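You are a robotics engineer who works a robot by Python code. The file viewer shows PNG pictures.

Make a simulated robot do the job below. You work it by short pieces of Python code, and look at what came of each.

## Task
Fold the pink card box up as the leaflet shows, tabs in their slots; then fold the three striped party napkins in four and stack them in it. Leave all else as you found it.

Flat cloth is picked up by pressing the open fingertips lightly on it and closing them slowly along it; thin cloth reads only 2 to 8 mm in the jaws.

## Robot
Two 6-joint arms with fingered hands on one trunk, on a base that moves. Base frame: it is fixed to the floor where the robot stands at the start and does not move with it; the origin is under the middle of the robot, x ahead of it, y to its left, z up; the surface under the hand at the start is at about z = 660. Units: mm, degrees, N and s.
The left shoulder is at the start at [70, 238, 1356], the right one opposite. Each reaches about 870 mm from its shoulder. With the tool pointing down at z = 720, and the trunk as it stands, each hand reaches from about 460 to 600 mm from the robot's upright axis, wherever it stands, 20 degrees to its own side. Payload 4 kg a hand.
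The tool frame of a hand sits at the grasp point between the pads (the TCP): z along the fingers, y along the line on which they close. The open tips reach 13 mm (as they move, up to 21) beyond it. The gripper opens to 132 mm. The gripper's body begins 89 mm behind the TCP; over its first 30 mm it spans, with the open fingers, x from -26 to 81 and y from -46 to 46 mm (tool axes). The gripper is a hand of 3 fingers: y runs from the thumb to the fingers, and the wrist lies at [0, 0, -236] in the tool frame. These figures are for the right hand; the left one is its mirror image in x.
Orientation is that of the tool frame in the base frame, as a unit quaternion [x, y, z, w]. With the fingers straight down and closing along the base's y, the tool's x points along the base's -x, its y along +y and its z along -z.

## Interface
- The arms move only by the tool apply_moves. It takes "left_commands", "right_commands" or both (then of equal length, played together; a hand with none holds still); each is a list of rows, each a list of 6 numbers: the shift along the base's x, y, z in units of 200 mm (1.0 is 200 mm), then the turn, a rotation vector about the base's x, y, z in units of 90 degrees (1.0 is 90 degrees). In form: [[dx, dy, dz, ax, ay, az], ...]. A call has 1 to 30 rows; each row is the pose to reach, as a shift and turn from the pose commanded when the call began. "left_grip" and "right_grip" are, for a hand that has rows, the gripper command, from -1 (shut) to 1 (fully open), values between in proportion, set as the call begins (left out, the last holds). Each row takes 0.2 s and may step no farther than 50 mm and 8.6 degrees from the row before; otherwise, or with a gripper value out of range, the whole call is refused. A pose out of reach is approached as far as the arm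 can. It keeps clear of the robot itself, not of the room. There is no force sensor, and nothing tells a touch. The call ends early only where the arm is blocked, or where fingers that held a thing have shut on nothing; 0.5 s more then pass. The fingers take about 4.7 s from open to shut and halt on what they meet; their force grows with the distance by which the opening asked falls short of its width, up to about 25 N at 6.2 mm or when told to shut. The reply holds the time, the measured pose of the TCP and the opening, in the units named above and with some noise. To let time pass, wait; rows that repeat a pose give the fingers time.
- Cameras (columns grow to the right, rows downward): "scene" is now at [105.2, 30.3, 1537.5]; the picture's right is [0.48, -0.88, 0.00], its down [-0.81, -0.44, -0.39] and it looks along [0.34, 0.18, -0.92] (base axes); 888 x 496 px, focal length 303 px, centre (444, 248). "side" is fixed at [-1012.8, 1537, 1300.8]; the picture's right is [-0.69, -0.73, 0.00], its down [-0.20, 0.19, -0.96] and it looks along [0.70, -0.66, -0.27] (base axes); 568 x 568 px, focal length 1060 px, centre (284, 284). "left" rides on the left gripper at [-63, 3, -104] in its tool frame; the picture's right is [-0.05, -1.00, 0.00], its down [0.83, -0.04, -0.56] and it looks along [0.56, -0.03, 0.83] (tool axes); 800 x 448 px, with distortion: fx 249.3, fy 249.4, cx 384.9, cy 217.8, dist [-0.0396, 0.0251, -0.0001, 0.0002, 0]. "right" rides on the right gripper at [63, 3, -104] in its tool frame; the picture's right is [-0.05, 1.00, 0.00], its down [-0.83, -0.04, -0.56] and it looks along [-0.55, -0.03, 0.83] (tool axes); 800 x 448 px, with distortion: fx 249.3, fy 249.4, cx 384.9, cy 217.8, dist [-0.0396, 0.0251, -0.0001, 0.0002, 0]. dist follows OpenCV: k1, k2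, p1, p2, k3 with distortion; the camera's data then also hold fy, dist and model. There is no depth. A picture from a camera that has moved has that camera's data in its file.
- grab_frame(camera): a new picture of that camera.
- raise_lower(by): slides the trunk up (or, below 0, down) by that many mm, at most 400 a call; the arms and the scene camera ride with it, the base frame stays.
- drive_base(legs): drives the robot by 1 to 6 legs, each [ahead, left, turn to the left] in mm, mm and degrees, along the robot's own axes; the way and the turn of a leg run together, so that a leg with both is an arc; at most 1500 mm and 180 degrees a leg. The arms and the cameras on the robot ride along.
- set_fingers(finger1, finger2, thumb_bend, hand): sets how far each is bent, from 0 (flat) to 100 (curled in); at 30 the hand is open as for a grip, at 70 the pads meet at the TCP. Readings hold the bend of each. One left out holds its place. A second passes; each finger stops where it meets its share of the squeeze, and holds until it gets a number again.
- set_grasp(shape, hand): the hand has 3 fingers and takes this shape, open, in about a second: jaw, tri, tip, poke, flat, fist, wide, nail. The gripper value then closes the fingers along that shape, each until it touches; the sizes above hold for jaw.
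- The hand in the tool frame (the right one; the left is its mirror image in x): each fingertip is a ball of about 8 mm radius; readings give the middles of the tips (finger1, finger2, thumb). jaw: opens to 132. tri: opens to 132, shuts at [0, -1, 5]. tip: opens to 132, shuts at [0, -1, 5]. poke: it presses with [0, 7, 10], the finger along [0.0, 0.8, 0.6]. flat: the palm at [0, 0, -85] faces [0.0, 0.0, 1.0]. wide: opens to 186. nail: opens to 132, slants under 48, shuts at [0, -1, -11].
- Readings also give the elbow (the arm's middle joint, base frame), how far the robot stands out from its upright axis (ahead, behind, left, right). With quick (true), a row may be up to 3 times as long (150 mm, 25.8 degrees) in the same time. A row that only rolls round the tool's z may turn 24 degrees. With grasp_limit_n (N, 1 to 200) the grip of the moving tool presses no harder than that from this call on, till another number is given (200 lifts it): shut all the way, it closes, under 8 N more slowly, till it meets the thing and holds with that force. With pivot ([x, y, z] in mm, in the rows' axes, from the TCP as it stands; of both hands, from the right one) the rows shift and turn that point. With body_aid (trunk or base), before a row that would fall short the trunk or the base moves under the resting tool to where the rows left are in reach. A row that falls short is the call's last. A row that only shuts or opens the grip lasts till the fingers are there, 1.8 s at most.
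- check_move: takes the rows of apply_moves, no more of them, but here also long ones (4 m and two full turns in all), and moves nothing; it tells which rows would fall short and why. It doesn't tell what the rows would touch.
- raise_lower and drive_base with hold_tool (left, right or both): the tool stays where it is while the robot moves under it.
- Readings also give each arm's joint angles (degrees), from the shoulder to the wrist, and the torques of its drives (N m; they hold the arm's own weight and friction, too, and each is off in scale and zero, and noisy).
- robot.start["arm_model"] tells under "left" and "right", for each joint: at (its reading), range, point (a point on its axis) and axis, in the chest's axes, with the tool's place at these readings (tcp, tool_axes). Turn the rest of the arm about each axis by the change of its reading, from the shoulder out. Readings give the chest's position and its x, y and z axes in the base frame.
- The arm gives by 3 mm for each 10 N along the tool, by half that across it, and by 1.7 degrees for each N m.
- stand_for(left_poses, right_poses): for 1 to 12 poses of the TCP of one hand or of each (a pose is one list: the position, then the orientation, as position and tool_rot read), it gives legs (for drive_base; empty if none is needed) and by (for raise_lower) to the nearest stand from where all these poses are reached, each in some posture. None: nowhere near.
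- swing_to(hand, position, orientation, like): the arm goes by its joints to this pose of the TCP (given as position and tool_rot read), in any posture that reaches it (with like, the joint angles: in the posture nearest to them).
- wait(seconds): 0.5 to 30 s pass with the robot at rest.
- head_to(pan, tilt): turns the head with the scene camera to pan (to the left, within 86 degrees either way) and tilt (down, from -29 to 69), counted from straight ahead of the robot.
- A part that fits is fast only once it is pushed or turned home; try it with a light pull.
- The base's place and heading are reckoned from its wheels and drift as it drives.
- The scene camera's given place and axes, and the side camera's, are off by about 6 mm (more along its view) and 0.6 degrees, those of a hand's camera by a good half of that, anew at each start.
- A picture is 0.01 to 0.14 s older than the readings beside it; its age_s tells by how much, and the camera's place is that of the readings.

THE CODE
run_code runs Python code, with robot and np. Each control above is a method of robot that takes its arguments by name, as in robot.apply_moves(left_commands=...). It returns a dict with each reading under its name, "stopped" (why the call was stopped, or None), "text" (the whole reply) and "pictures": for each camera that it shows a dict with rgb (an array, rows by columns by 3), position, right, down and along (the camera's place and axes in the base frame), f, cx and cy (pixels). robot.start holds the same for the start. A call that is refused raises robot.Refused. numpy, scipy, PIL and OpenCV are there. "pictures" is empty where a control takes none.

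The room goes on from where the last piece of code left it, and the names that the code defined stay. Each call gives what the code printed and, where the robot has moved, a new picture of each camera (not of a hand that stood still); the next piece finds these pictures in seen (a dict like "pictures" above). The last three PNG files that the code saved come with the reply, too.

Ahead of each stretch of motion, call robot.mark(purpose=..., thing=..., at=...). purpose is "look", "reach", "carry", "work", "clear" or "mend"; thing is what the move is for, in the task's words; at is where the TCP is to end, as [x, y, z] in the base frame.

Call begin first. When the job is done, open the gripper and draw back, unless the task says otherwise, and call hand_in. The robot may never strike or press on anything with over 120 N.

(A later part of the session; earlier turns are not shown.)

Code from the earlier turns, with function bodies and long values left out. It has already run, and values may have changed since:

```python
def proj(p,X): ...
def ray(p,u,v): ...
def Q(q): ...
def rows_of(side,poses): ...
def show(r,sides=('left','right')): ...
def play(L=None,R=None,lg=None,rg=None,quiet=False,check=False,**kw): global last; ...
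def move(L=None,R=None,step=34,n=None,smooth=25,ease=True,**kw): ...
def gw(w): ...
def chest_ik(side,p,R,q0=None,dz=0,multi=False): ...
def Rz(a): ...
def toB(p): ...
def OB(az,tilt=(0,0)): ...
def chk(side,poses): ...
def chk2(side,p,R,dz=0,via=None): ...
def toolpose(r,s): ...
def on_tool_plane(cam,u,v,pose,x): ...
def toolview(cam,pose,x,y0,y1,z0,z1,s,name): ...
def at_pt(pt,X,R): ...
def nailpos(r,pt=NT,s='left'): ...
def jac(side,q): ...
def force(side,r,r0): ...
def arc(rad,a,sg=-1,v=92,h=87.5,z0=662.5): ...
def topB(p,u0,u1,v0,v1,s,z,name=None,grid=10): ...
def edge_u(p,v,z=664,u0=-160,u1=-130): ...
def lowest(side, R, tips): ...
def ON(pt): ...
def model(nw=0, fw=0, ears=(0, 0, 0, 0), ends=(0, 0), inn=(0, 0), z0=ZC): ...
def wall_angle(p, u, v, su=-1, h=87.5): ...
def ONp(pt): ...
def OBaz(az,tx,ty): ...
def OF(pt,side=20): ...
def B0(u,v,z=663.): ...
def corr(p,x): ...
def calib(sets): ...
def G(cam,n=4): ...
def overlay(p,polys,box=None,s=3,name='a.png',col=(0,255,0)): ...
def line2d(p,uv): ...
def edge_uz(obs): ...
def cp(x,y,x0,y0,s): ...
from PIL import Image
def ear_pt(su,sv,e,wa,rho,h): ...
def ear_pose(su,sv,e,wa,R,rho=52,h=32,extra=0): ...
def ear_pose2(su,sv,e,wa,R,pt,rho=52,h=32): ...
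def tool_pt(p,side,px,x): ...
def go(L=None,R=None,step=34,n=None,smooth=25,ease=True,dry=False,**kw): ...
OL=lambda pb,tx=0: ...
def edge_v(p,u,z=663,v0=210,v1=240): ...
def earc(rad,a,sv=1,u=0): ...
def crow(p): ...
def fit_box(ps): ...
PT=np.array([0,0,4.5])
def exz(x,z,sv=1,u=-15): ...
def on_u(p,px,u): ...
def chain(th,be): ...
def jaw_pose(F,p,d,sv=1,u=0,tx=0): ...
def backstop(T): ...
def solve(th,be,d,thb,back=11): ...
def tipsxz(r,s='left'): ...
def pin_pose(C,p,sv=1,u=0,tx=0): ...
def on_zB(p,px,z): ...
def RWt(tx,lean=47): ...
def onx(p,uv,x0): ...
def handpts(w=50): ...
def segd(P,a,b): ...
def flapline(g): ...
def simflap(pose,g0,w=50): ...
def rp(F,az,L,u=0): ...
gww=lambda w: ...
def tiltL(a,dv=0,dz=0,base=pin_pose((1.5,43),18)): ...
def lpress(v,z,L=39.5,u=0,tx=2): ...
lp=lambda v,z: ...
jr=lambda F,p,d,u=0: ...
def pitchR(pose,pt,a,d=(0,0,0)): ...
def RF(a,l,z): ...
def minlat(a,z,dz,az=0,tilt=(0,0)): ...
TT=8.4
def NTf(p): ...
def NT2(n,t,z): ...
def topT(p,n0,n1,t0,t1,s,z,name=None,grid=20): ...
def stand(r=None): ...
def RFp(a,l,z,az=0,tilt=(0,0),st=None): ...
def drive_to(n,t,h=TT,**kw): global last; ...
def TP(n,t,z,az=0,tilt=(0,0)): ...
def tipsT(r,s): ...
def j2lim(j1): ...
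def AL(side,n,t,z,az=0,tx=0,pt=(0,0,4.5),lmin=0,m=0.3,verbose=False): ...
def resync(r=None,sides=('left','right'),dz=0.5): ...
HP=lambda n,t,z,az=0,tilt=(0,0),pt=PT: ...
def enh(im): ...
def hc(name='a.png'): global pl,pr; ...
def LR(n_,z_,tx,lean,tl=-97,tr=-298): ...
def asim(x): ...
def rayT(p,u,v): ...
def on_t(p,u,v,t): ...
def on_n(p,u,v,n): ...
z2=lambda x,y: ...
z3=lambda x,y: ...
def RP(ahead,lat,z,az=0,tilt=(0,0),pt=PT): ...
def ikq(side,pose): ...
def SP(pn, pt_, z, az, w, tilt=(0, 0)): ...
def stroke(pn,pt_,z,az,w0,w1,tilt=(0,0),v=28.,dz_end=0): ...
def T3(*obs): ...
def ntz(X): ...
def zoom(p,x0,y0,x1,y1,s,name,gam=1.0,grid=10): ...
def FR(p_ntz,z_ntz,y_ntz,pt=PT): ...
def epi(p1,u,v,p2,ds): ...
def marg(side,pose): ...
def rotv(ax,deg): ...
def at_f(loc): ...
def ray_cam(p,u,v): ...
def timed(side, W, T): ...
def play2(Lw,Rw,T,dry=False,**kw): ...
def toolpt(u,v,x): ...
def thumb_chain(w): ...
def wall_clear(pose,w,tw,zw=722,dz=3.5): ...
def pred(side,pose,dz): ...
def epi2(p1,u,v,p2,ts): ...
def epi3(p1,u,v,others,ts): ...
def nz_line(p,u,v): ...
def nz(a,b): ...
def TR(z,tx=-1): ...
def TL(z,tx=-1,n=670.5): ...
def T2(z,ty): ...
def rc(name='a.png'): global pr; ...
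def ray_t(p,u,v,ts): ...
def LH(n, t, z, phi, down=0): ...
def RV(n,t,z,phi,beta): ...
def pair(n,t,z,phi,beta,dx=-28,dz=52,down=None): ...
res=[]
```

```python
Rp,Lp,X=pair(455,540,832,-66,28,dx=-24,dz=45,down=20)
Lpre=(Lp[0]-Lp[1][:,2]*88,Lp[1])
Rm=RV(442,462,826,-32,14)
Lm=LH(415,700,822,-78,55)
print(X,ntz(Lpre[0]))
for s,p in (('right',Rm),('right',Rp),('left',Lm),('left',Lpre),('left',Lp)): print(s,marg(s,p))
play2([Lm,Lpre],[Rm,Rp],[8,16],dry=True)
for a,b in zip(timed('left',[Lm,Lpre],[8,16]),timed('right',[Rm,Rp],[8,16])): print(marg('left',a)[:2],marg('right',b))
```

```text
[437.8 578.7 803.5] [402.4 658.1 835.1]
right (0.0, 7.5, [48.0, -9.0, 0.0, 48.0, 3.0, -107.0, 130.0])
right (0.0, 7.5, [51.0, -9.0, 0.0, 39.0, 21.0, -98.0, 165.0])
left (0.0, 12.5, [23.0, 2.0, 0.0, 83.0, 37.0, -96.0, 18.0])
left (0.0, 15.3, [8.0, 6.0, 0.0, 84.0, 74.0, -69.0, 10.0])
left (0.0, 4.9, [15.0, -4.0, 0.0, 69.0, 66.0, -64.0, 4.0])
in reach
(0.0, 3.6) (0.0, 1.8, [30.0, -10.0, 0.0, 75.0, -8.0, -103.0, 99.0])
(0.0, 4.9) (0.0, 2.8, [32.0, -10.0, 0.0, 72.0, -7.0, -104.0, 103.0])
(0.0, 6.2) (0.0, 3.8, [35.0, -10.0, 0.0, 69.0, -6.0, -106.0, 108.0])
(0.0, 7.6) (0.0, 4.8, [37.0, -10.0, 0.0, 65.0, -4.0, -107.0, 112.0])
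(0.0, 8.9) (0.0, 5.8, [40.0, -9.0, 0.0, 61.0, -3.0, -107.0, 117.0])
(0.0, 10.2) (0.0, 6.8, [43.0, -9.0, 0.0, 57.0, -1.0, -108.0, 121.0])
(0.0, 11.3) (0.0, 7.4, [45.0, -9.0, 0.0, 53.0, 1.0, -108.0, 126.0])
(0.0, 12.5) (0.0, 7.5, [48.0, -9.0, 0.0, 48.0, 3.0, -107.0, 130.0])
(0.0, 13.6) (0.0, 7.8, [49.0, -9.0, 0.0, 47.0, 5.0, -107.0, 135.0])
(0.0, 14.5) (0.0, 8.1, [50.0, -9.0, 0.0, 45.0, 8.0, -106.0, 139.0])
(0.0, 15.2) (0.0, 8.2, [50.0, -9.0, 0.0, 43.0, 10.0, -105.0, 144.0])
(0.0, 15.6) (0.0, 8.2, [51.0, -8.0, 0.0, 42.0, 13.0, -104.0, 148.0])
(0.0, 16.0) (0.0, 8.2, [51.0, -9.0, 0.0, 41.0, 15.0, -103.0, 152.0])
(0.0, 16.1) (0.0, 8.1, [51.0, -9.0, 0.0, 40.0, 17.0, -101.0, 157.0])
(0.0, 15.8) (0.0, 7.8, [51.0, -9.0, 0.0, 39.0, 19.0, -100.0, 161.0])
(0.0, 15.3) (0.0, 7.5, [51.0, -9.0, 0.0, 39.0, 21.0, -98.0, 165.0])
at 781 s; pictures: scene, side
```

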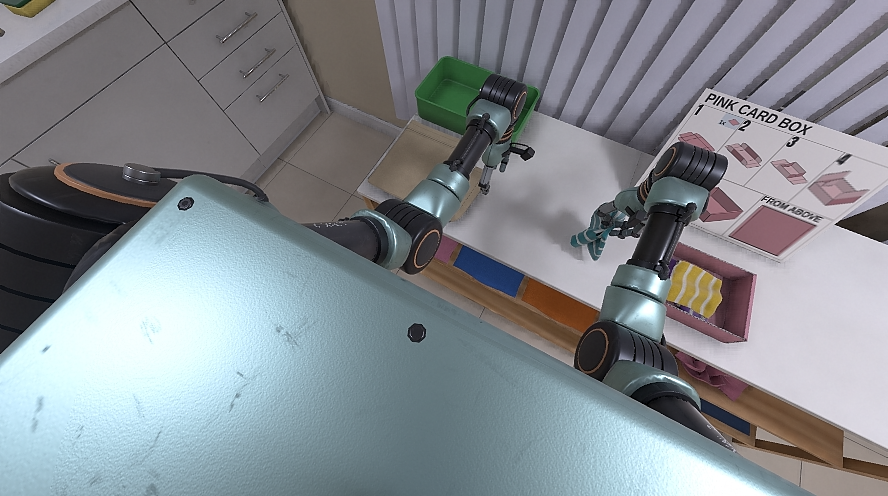

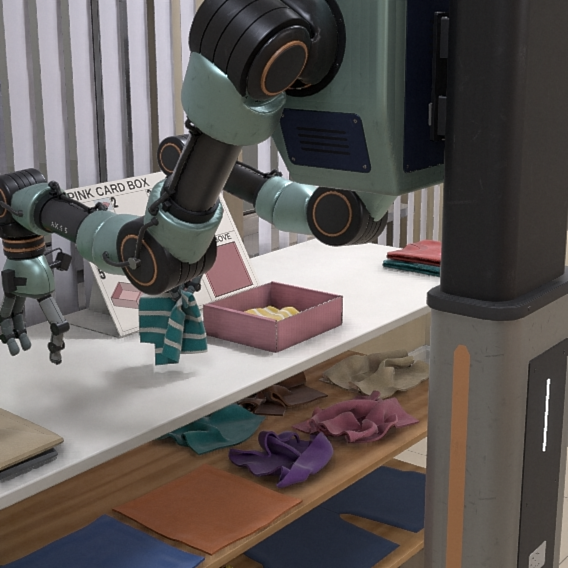

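```python
robot.mark(purpose='mend',thing='teal striped napkin',at=Rp[0].round().tolist())
r=play2([Lm,Lpre],[Rm,Rp],[8,16],lg=gw(84))
print(tipsT(r,'right'),r['right_width'],tipsT(r,'left'),r['left_width'])
import time
pl=G('left',3); pr=G('right',3); ps=G('scene',5); pd=G('side',5)
Image.fromarray(pl['rgb']).resize((1600,896),Image.BICUBIC).save('a.png')
u,v=proj(ps,Rp[0]).astype(int); zoom(ps,u-70,v-50,u+50,v+60,8,'b.png',grid=10,gam=0.8)
zoom(pd,0,220,200,400,6,'c.png',grid=20);
```

```text
left [302.2, 710.2, 834.0] err [ 0.2  0.4 -1.1] 1.1deg w 81.5 q [7.3, 6.0, 0.0, 85.2, 73.1, -68.2, 11.6] tq [11.58, 1.09, 0.45, 4.35, 0.6, 0.04, -0.03] tips [[-11.9, 50.6, 5.5], [13.0, 49.4, 5.2], [-0.7, -50.7, 4.0]]
right [372.2, 597.7, 840.3] err [-0.2 -1.2  4.3] 0.9deg w 3.0 q [50.0, -9.3, 0.0, 42.7, 20.5, -100.3, 165.6] tq [15.38, -1.95, -0.11, 6.38, 0.35, -0.15, 0.03] tips [[12.2, 6.8, 5.7], [-11.9, 6.9, 3.7], [0.3, -7.2, 1.6]]
chest [-228.8, 553.6, 1245.6] t 785.0
[[452.8, 526.6, 829.6], [444.2, 545.2, 842.4], [461.9, 540.3, 838.8]] 3.0 [[452.5, 671.5, 843.0], [447.6, 679.0, 819.7], [358.5, 633.3, 833.6]] 81.5
at 786 s; pictures: scene, right, left, side, a.png, b.png, c.png
```

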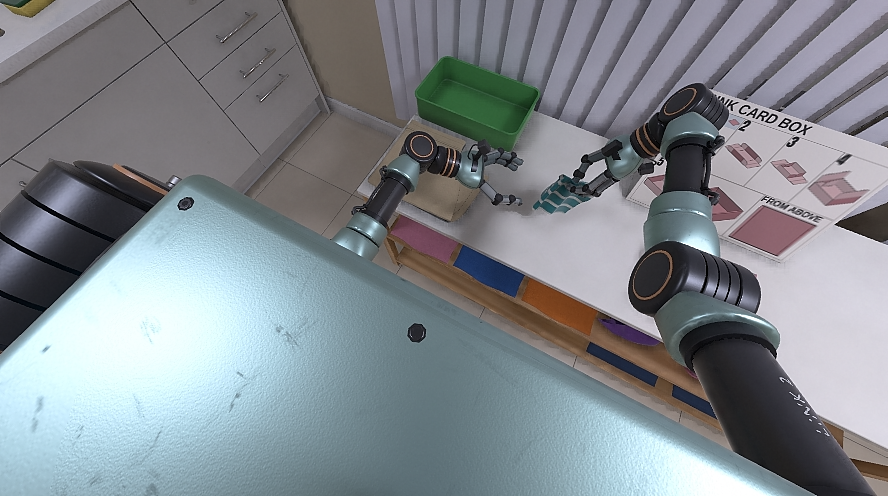

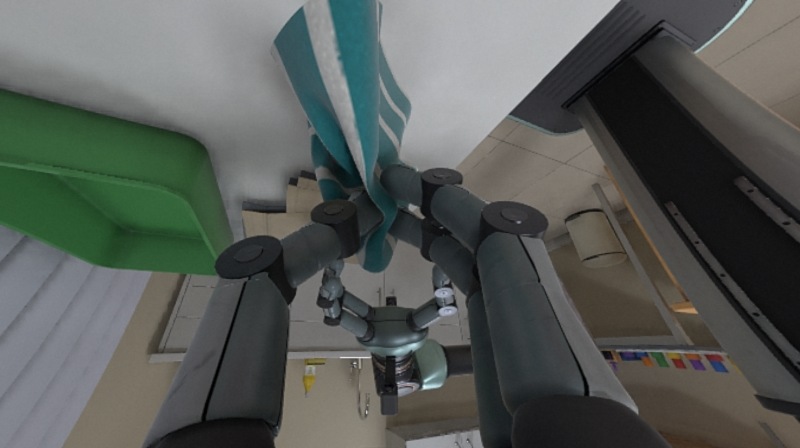

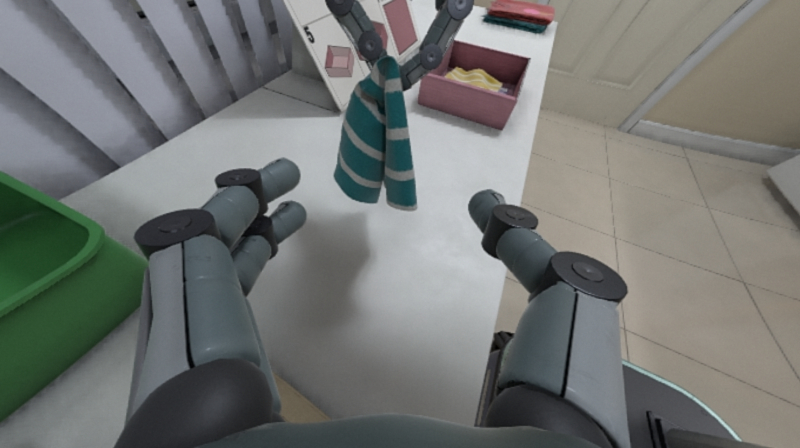

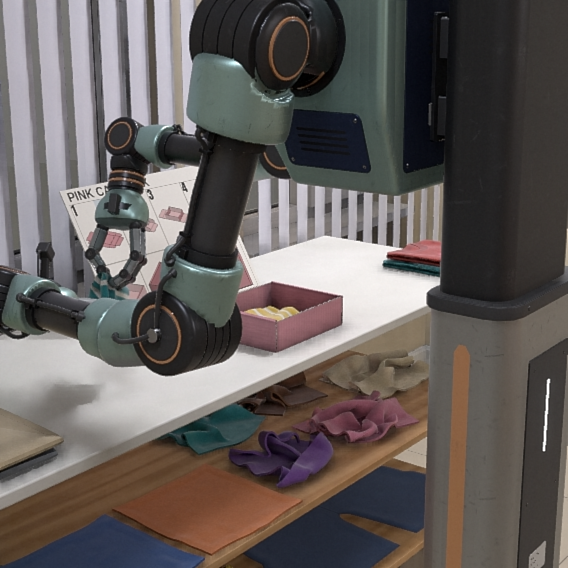

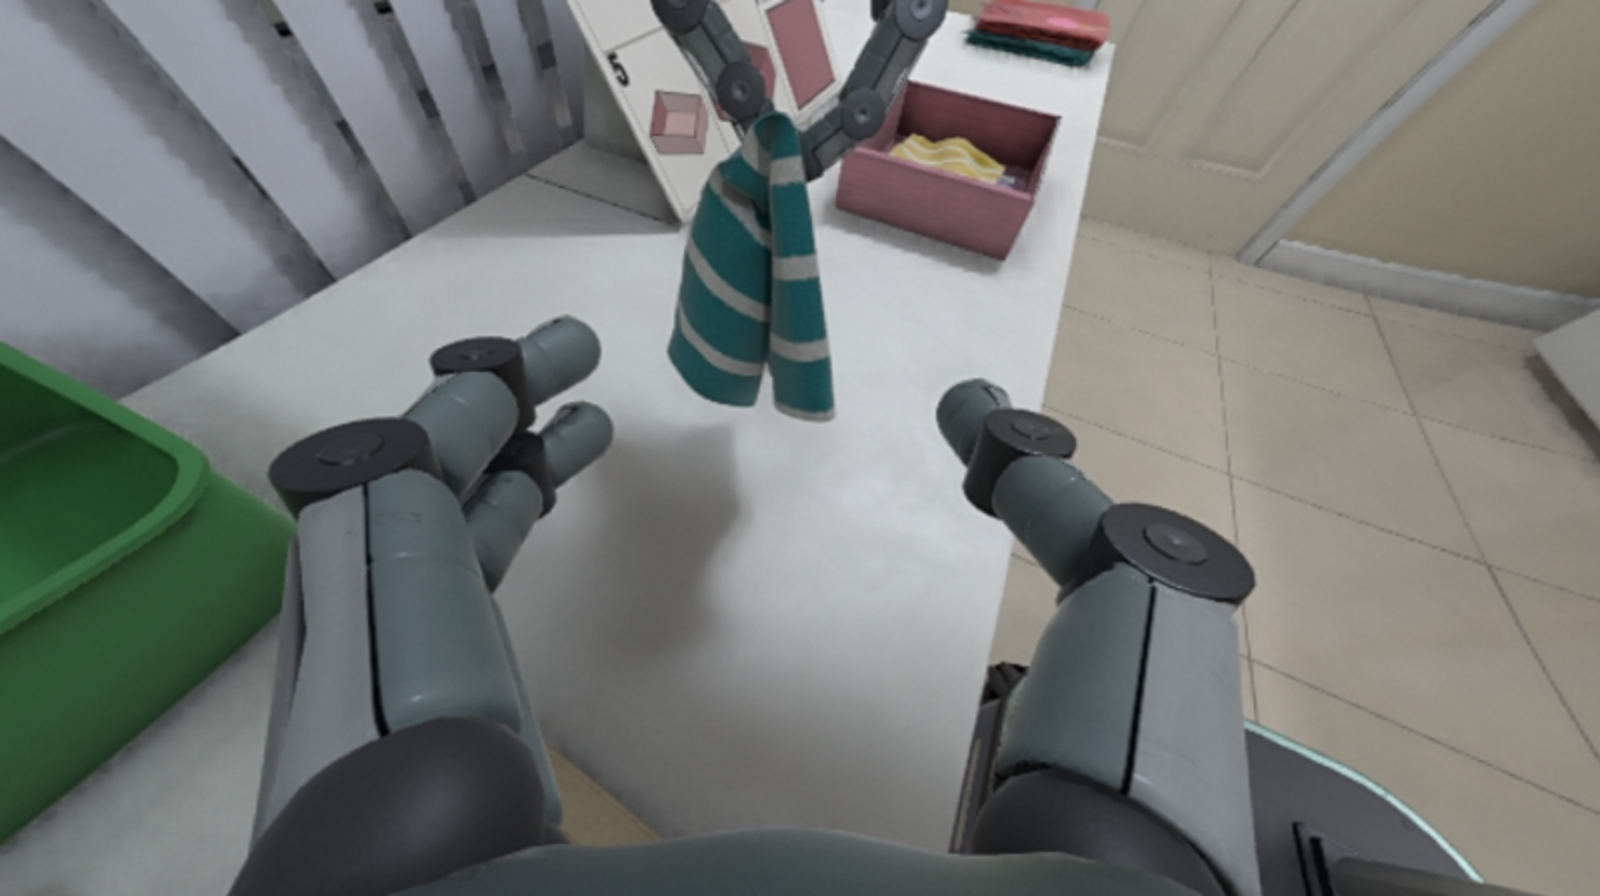

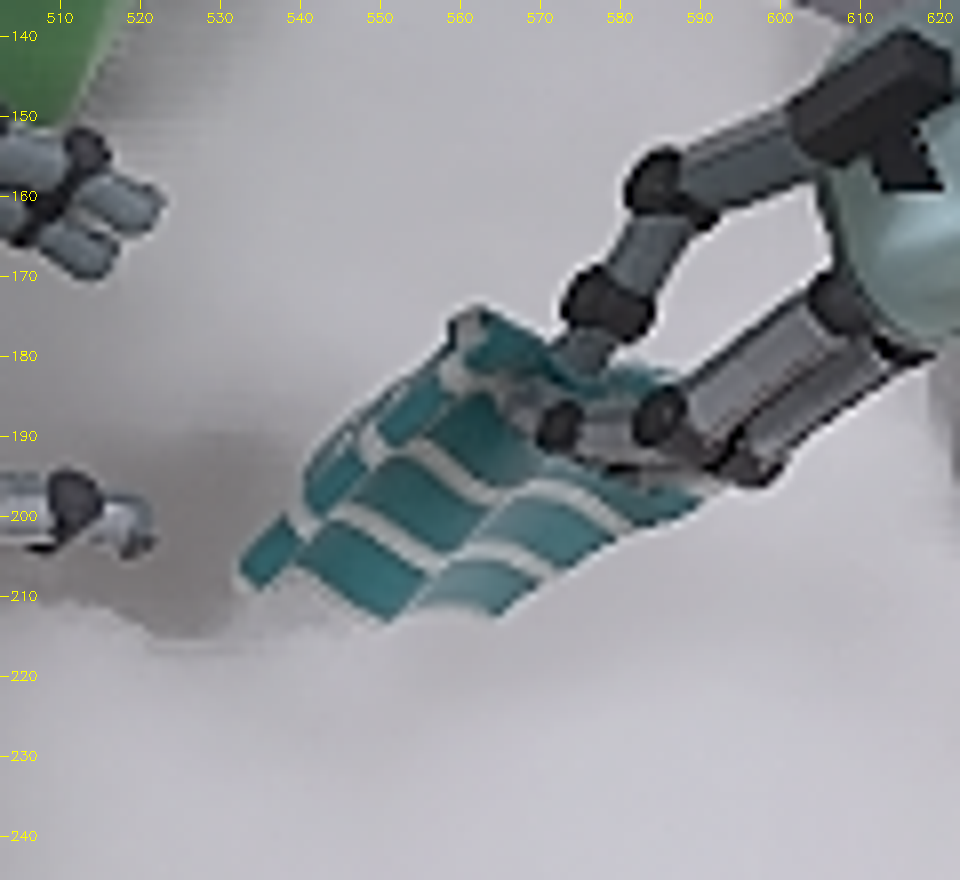

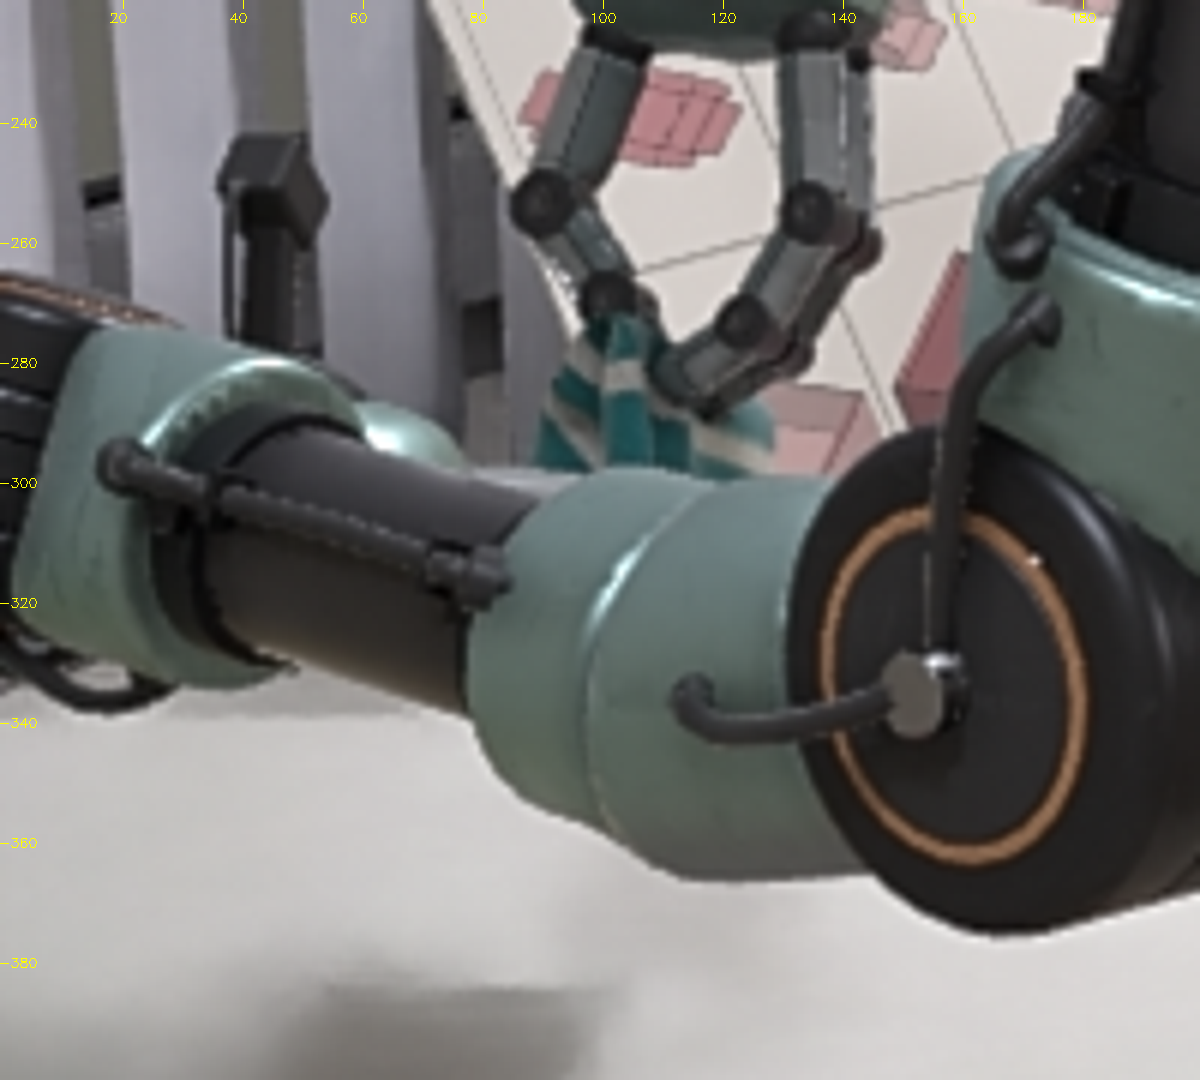

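```python
pl=G('left',6); ps=G('scene',8); pr=G('right',4)
zoom(pl,320,40,440,220,6,'a.png',grid=10,gam=0.7)
zoom(ps,525,168,595,220,16,'b.png',grid=5,gam=0.8)
zoom(pr,260,0,440,290,4,'c.png',grid=20,gam=0.7)
for nm,a,b in (('vertex',(387,58),(561,174.5)),('-1',(394,85),(559,183)),('-2',(398,133.5),(548.5,191.5)),('-3',(401,175),(540.5,201)),('-4',(403,209),(533,208.5)),('+end',(372,202),(541,197))):
    X,e=T3((pl,*a),(ps,*b)); print(nm,ntz(X).round(),e, (Lp[1].T@(X-Lp[0])).round())
```

```text
vertex [445. 577. 866.] [array([-2.2, -2.8]), array([-0.4,  0.9])] [-60.   6. -12.]
-1 [440. 572. 847.] [array([0.1, 0.1]), array([ 0., -0.])] [-44.  -1.  -4.]
-2 [428. 583. 820.] [array([0.4, 0.6]), array([ 0.1, -0.2])] [-13.  -7.  -9.]
-3 [419. 589. 787.] [array([0.8, 1.3]), array([ 0.4, -0.4])] [ 21. -13.  -6.]
-4 [410. 596. 757.] [array([0.5, 1. ]), array([ 0.3, -0.2])] [ 53. -18.  -5.]
+end [446. 594. 753.] [array([-3.3, -6.2]), array([-2. ,  1.8])] [51. 14. 12.]
at 786 s; pictures: a.png, b.png, c.png
```

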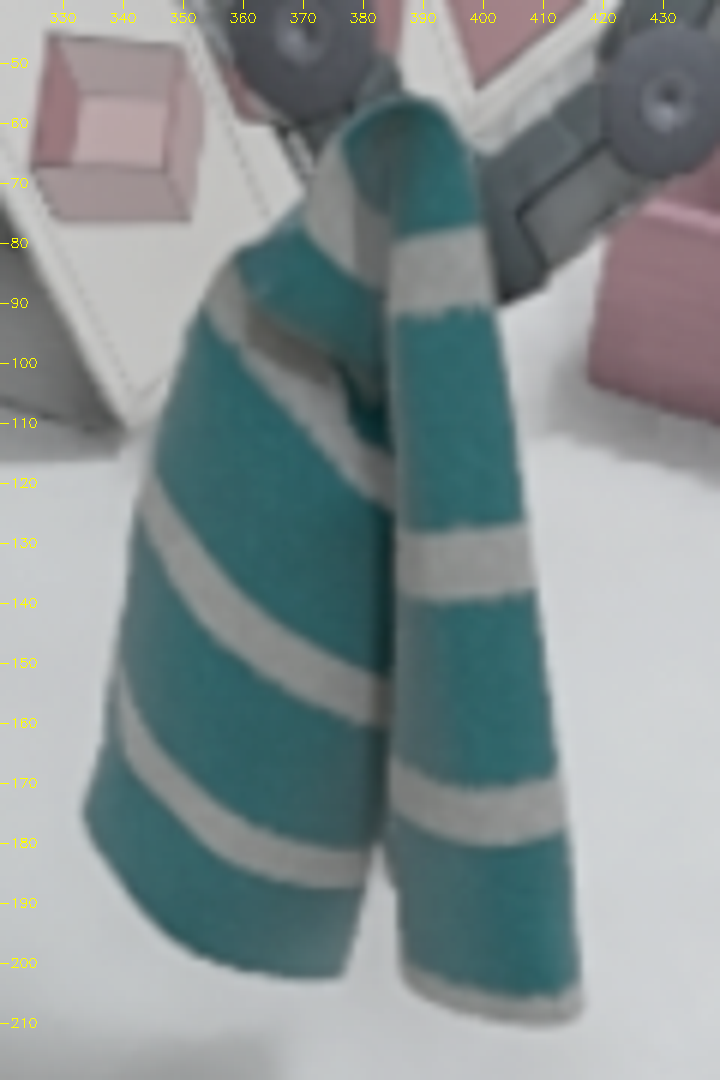

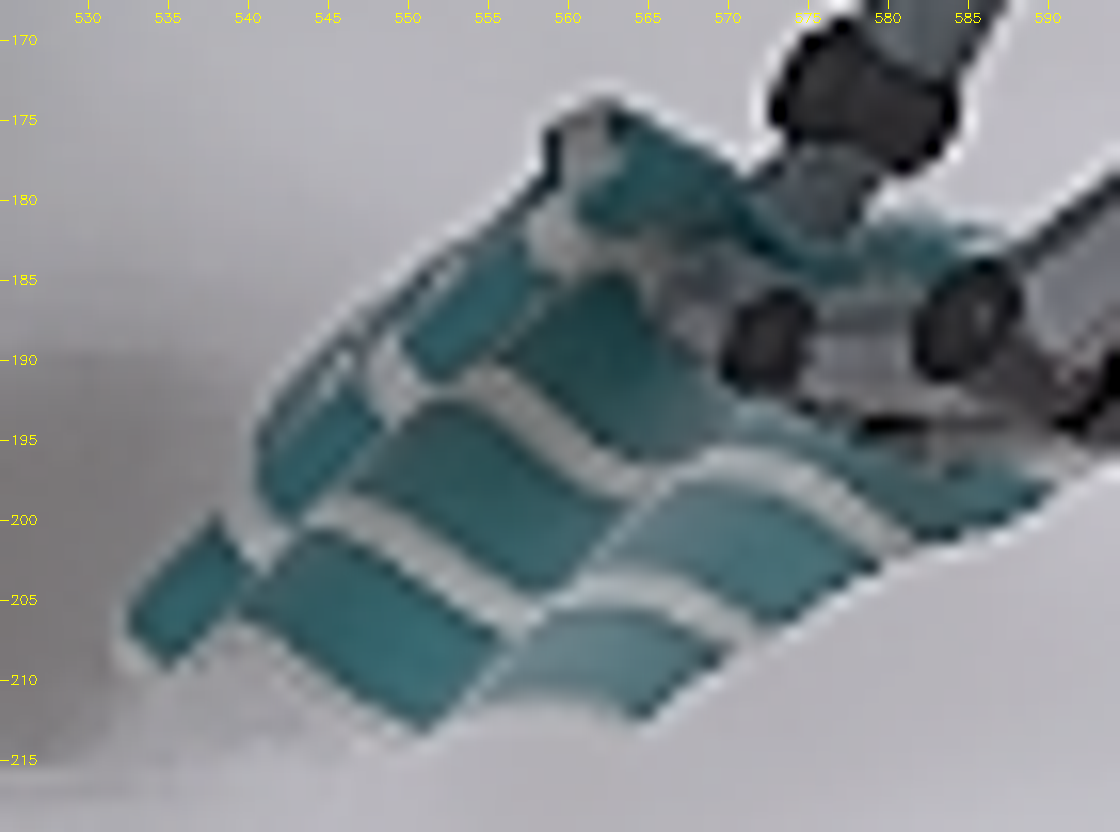

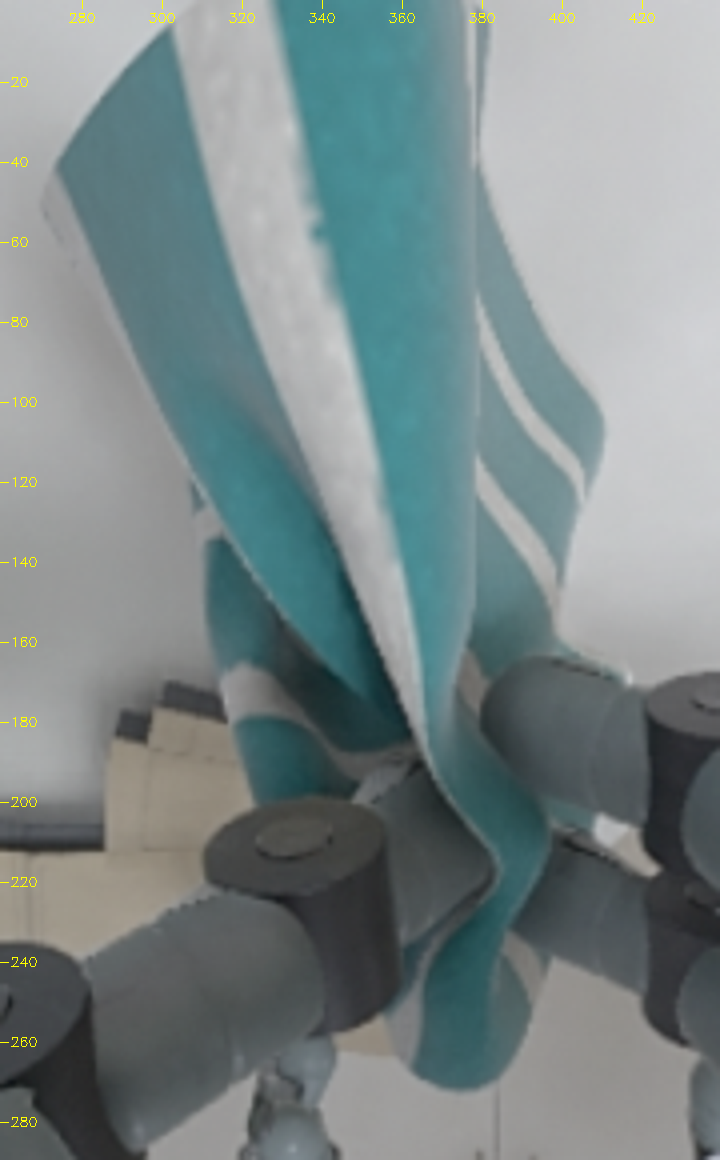

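```python
plA=pl
def LO(dx,dy,dz): return (Lp[0]+Lp[1]@np.array([dx,dy,dz],float),Lp[1])
robot.mark(purpose='mend',thing='teal striped napkin',at=LO(-4,4,-40)[0].round().tolist())
r=play2([LO(-4,4,-40)],None,[4],quiet=True)
time.sleep(0.6)
pl=G('left',6)
Image.fromarray(pl['rgb']).resize((1600,896),Image.BICUBIC).save('a.png')
zoom(pl,300,30,470,290,5,'b.png',grid=10,gam=0.7);
```

```text
at 788 s; pictures: scene, left, side, a.png, b.png
```

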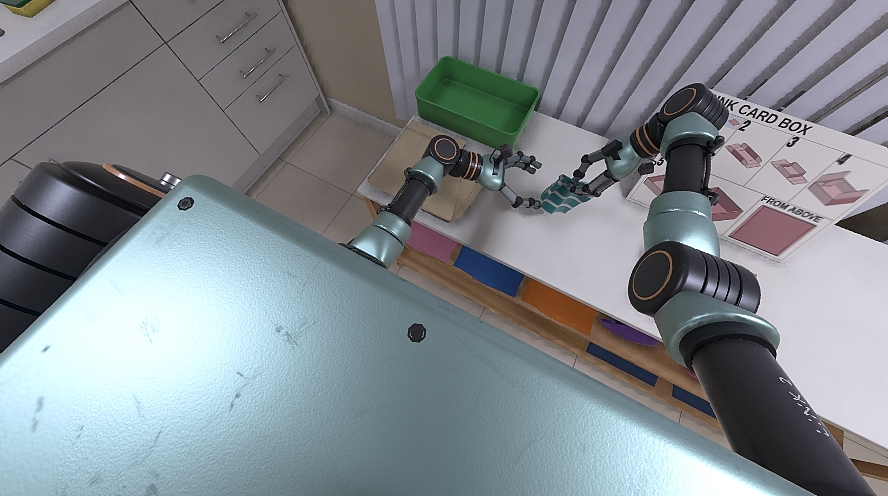

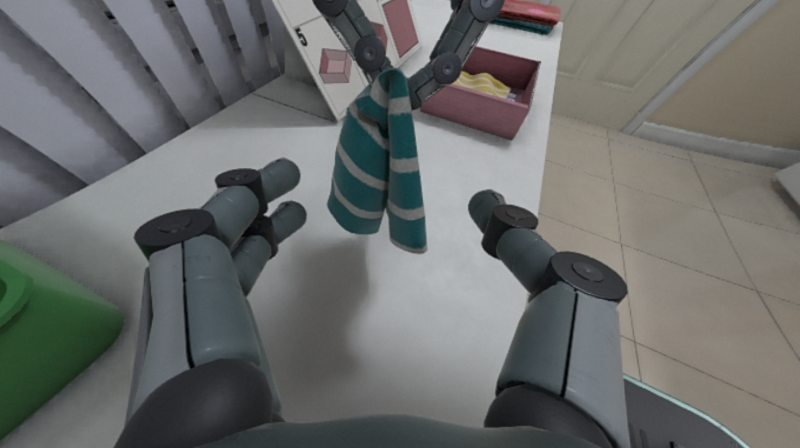

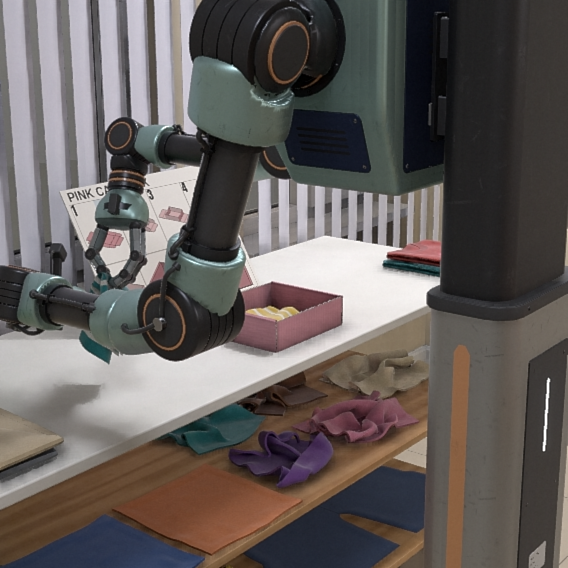

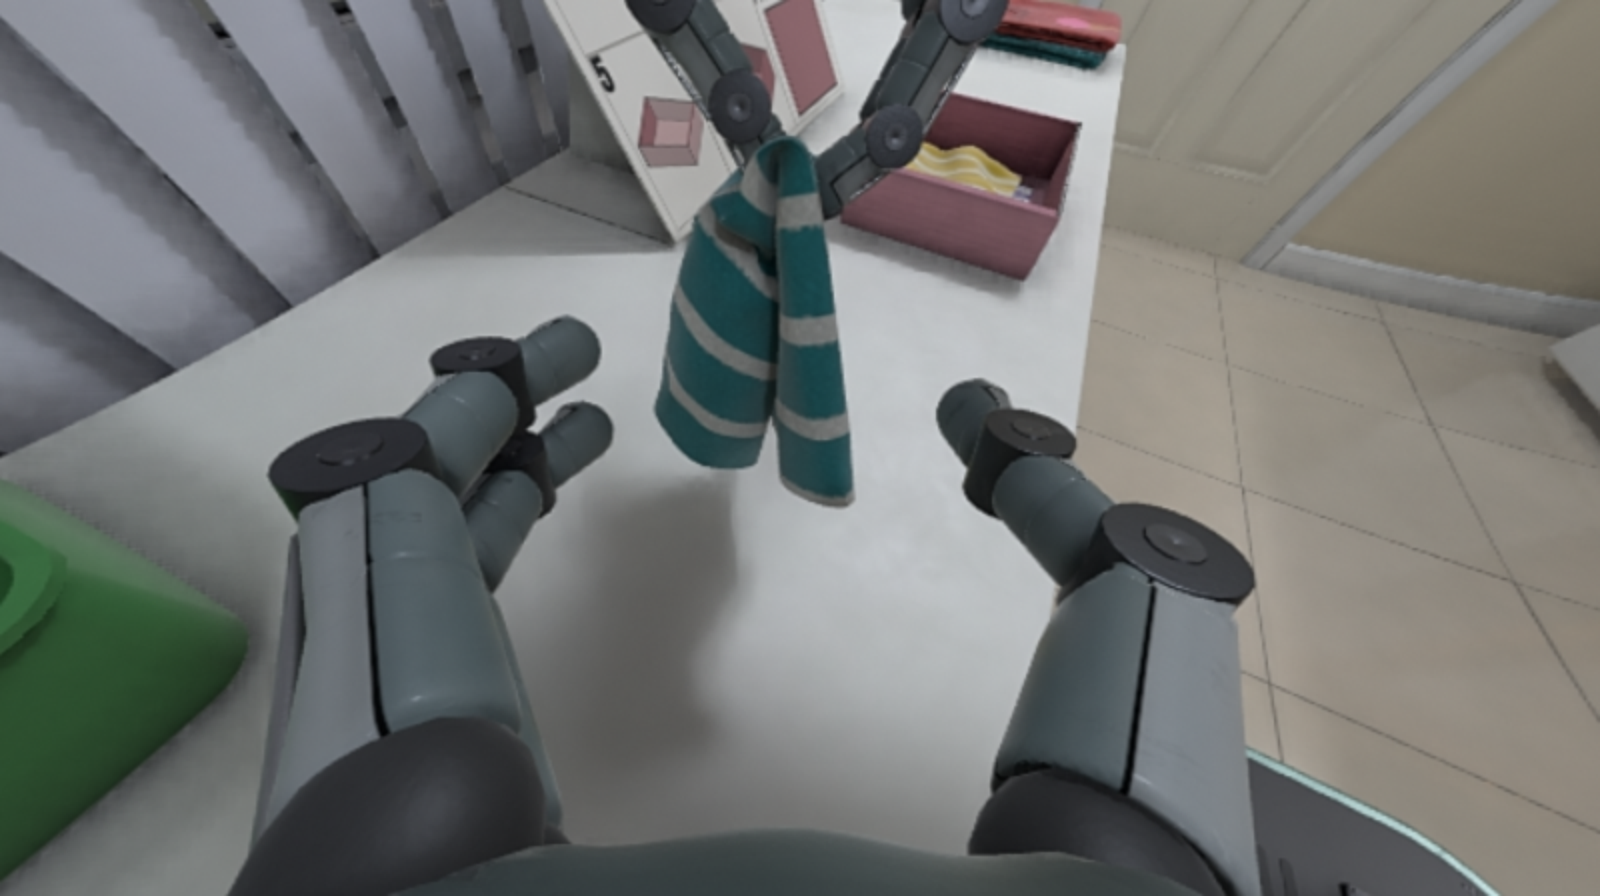

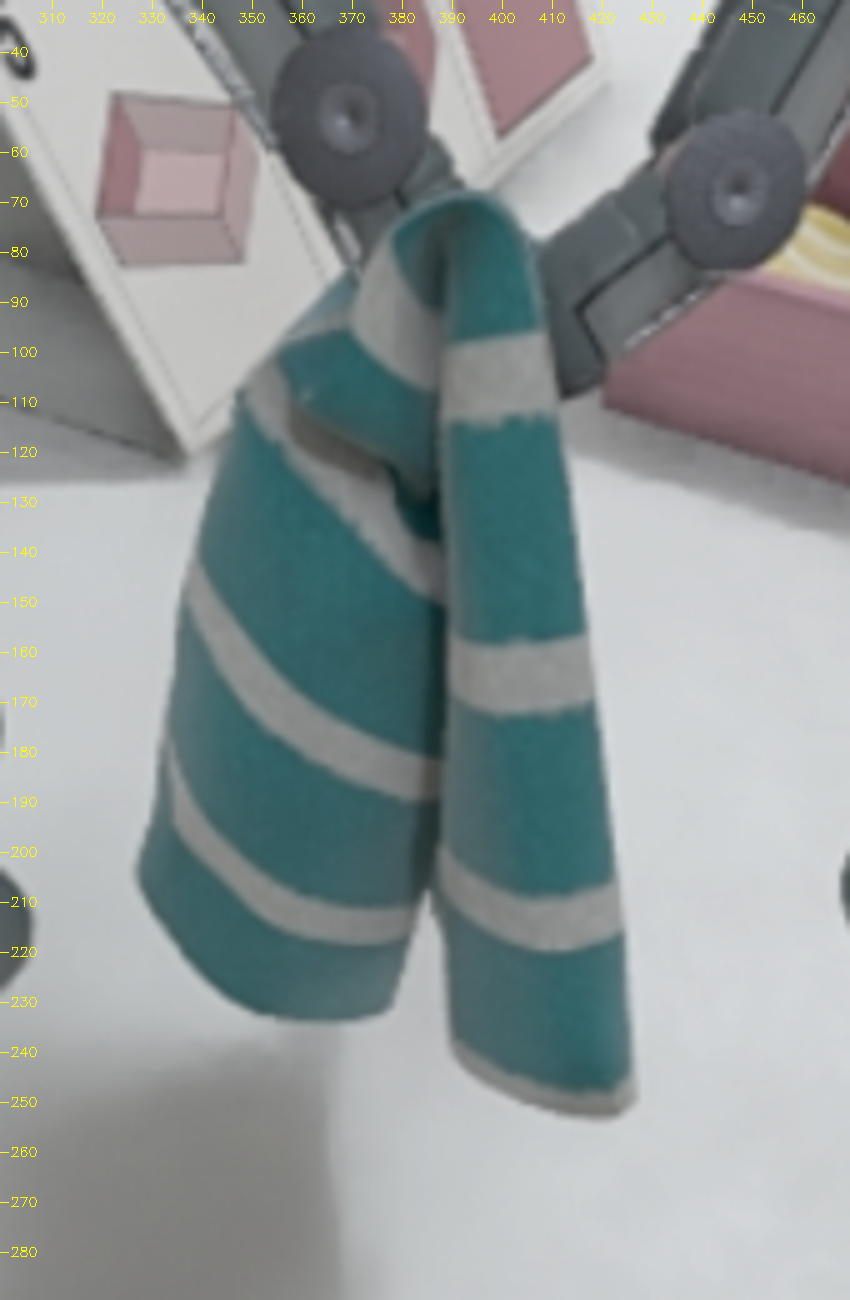

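```python
from scipy.ndimage import map_coordinates
def curve(p,us,v0,v1,kind='stripe'):
    # stripe centre per column, from a rough guess line v0(u)
    out=[]
    g=p['rgb'][:,:,0].astype(float)
    for u,vg in zip(us,np.interp(us,v0,v1)):
        vs=np.arange(vg-11,vg+11,0.25); a=map_coordinates(g,[vs,np.full_like(vs,u)],order=1)
        w=np.clip(a-(a.min()+a.max())/2,0,None); out.append((u,(w*vs).sum()/w.sum()))
    return np.array(out)
A={'+2':([346,355,365,375,383],[126,141,149,154,157]),'+3':([342,350,360,370,378],[163,174,181,184,184]),'-2':([388,406],[134,133]),'-3':([388,410],[174,175])}
B={'+2':([340,350,360,370,386],[150,167,175,181,186]),'+3':([336,345,355,365,380],[194,204,212,215,214]),'-2':([391,417],[165,163]),'-3':([391,405,422],[205,213,211])}
for k in A:
    ca=curve(plA,np.arange(A[k][0][0],A[k][0][-1]+1,1.),*A[k]); cb=curve(pl,np.arange(B[k][0][0],B[k][0][-1]+1,0.5),*B[k])
    out=[]
    for u,v in ca[::5]:
        d=ray(plA,u,v); S=np.arange(120,330,0.5); Xs=plA['position']+S[:,None]*d; uv=proj(pl,Xs)
        D=np.min(np.linalg.norm(uv[:,None]-cb[None],axis=2),1); i=D.argmin()
        out.append((Lp[1].T@(Xs[i]-Lp[0])).round().astype(int).tolist()+[round(D[i],1)])
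    print(k,out)
pd=G('side',6); zoom(pd,50,250,170,400,8,'a.png',grid=10,gam=0.8)
for uv in ((109,363),(80,342)): print(ray_t(pd,*uv,[480,510,540,570,600]))
```

```text
+2 [[-11, 34, 10, np.float64(0.3)], [-5, 30, 12, np.float64(0.1)], [-1, 26, 9, np.float64(0.3)], [3, 22, 11, np.float64(0.1)], [6, 18, 12, np.float64(0.1)], [10, 14, 15, np.float64(0.2)], [12, 9, 16, np.float64(0.2)], [15, 5, 22, np.float64(0.1)]]
+3 [[24, 39, 21, np.float64(0.3)], [29, 35, 19, np.float64(0.2)], [34, 30, 19, np.float64(0.2)], [38, 26, 19, np.float64(0.1)], [41, 21, 21, np.float64(0.1)], [44, 17, 25, np.float64(0.2)], [47, 12, 29, np.float64(0.2)], [49, 7, 34, np.float64(0.0)]]
-2 [[-12, 1, -7, np.float64(0.1)], [-13, -3, -11, np.float64(0.0)], [-14, -6, -11, np.float64(0.1)], [-14, -10, -9, np.float64(0.1)]]
-3 [[19, -2, -5, np.float64(0.2)], [19, -6, -9, np.float64(0.1)], [18, -9, -13, np.float64(0.0)], [17, -13, -14, np.float64(0.2)], [16, -17, -12, np.float64(0.1)]]
[[537.0, 480.0, 664.0], [504.0, 510.0, 680.0], [471.0, 540.0, 696.0], [438.0, 570.0, 712.0], [405.0, 600.0, 728.0]]
[[610.0, 480.0, 688.0], [575.0, 510.0, 703.0], [540.0, 540.0, 719.0], [505.0, 570.0, 734.0], [471.0, 600.0, 749.0]]
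at 788 s; pictures: a.png
```

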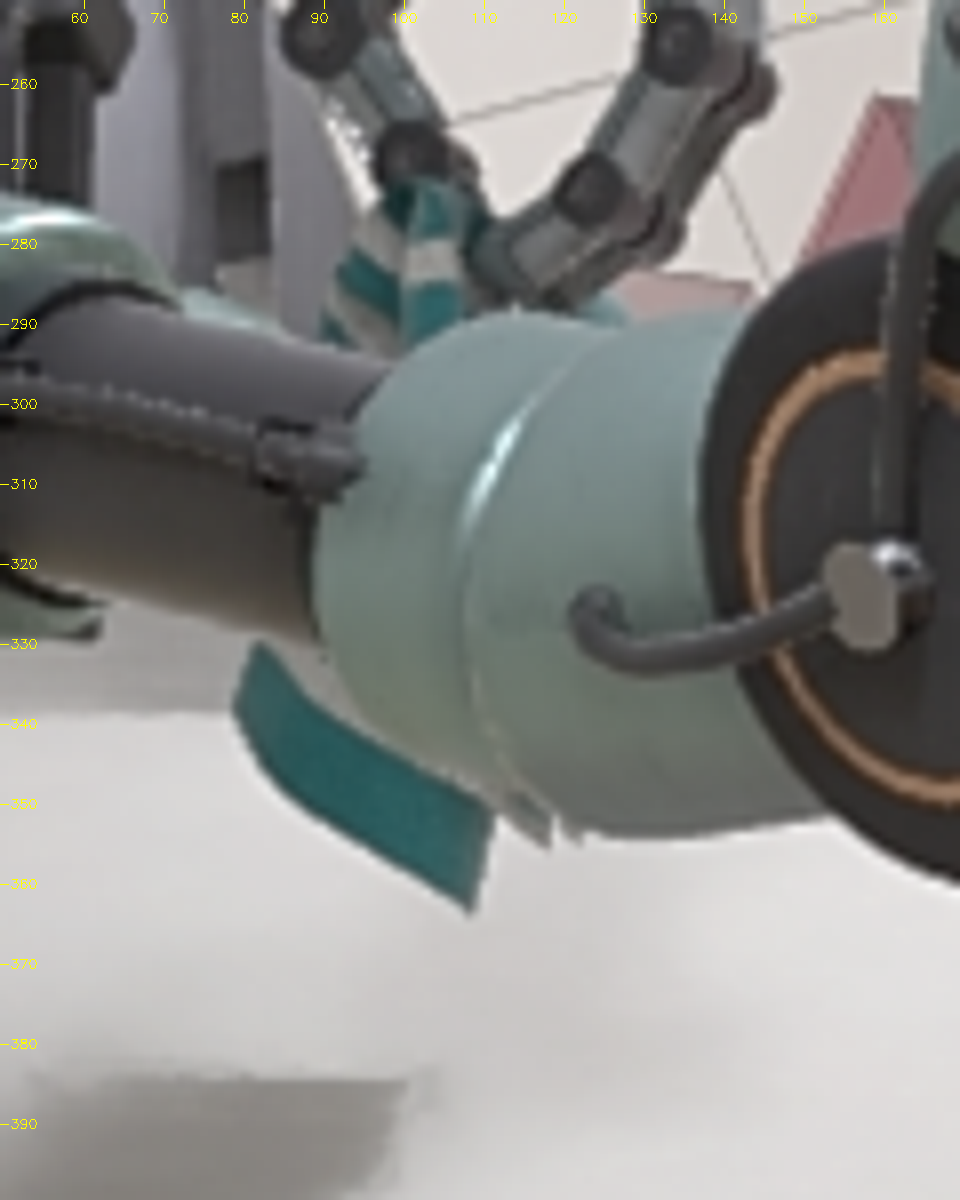

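```python
W=[LO(12,-7,-22),LO(17,-9,-2)]
print([marg('left',w) for w in W])
robot.mark(purpose='mend',thing='teal striped napkin: take its folded edge with the left hand',at=W[-1][0].round().tolist())
r=play2(W,None,[4,8],lg=gw(30),grasp_limit_n=10,quiet=True)
print(tipsT(r,'left'),r['left_width'])
pl=G('left',4); ps=G('scene',6)
zoom(pl,250,60,550,330,4,'a.png',grid=20,gam=0.7)
zoom(ps,515,160,595,220,14,'b.png',grid=5,gam=0.8);
```

```text
[(0.0, 7.2, [12.0, -2.0, 0.0, 73.0, 69.0, -65.0, 4.0]), (0.0, 5.3, [14.0, -4.0, 0.0, 69.0, 68.0, -64.0, 1.0])]
[[449.4, 587.9, 798.0], [446.0, 595.1, 775.3], [405.0, 573.5, 788.5]] 29.7
at 790 s; pictures: scene, left, side, a.png, b.png
```

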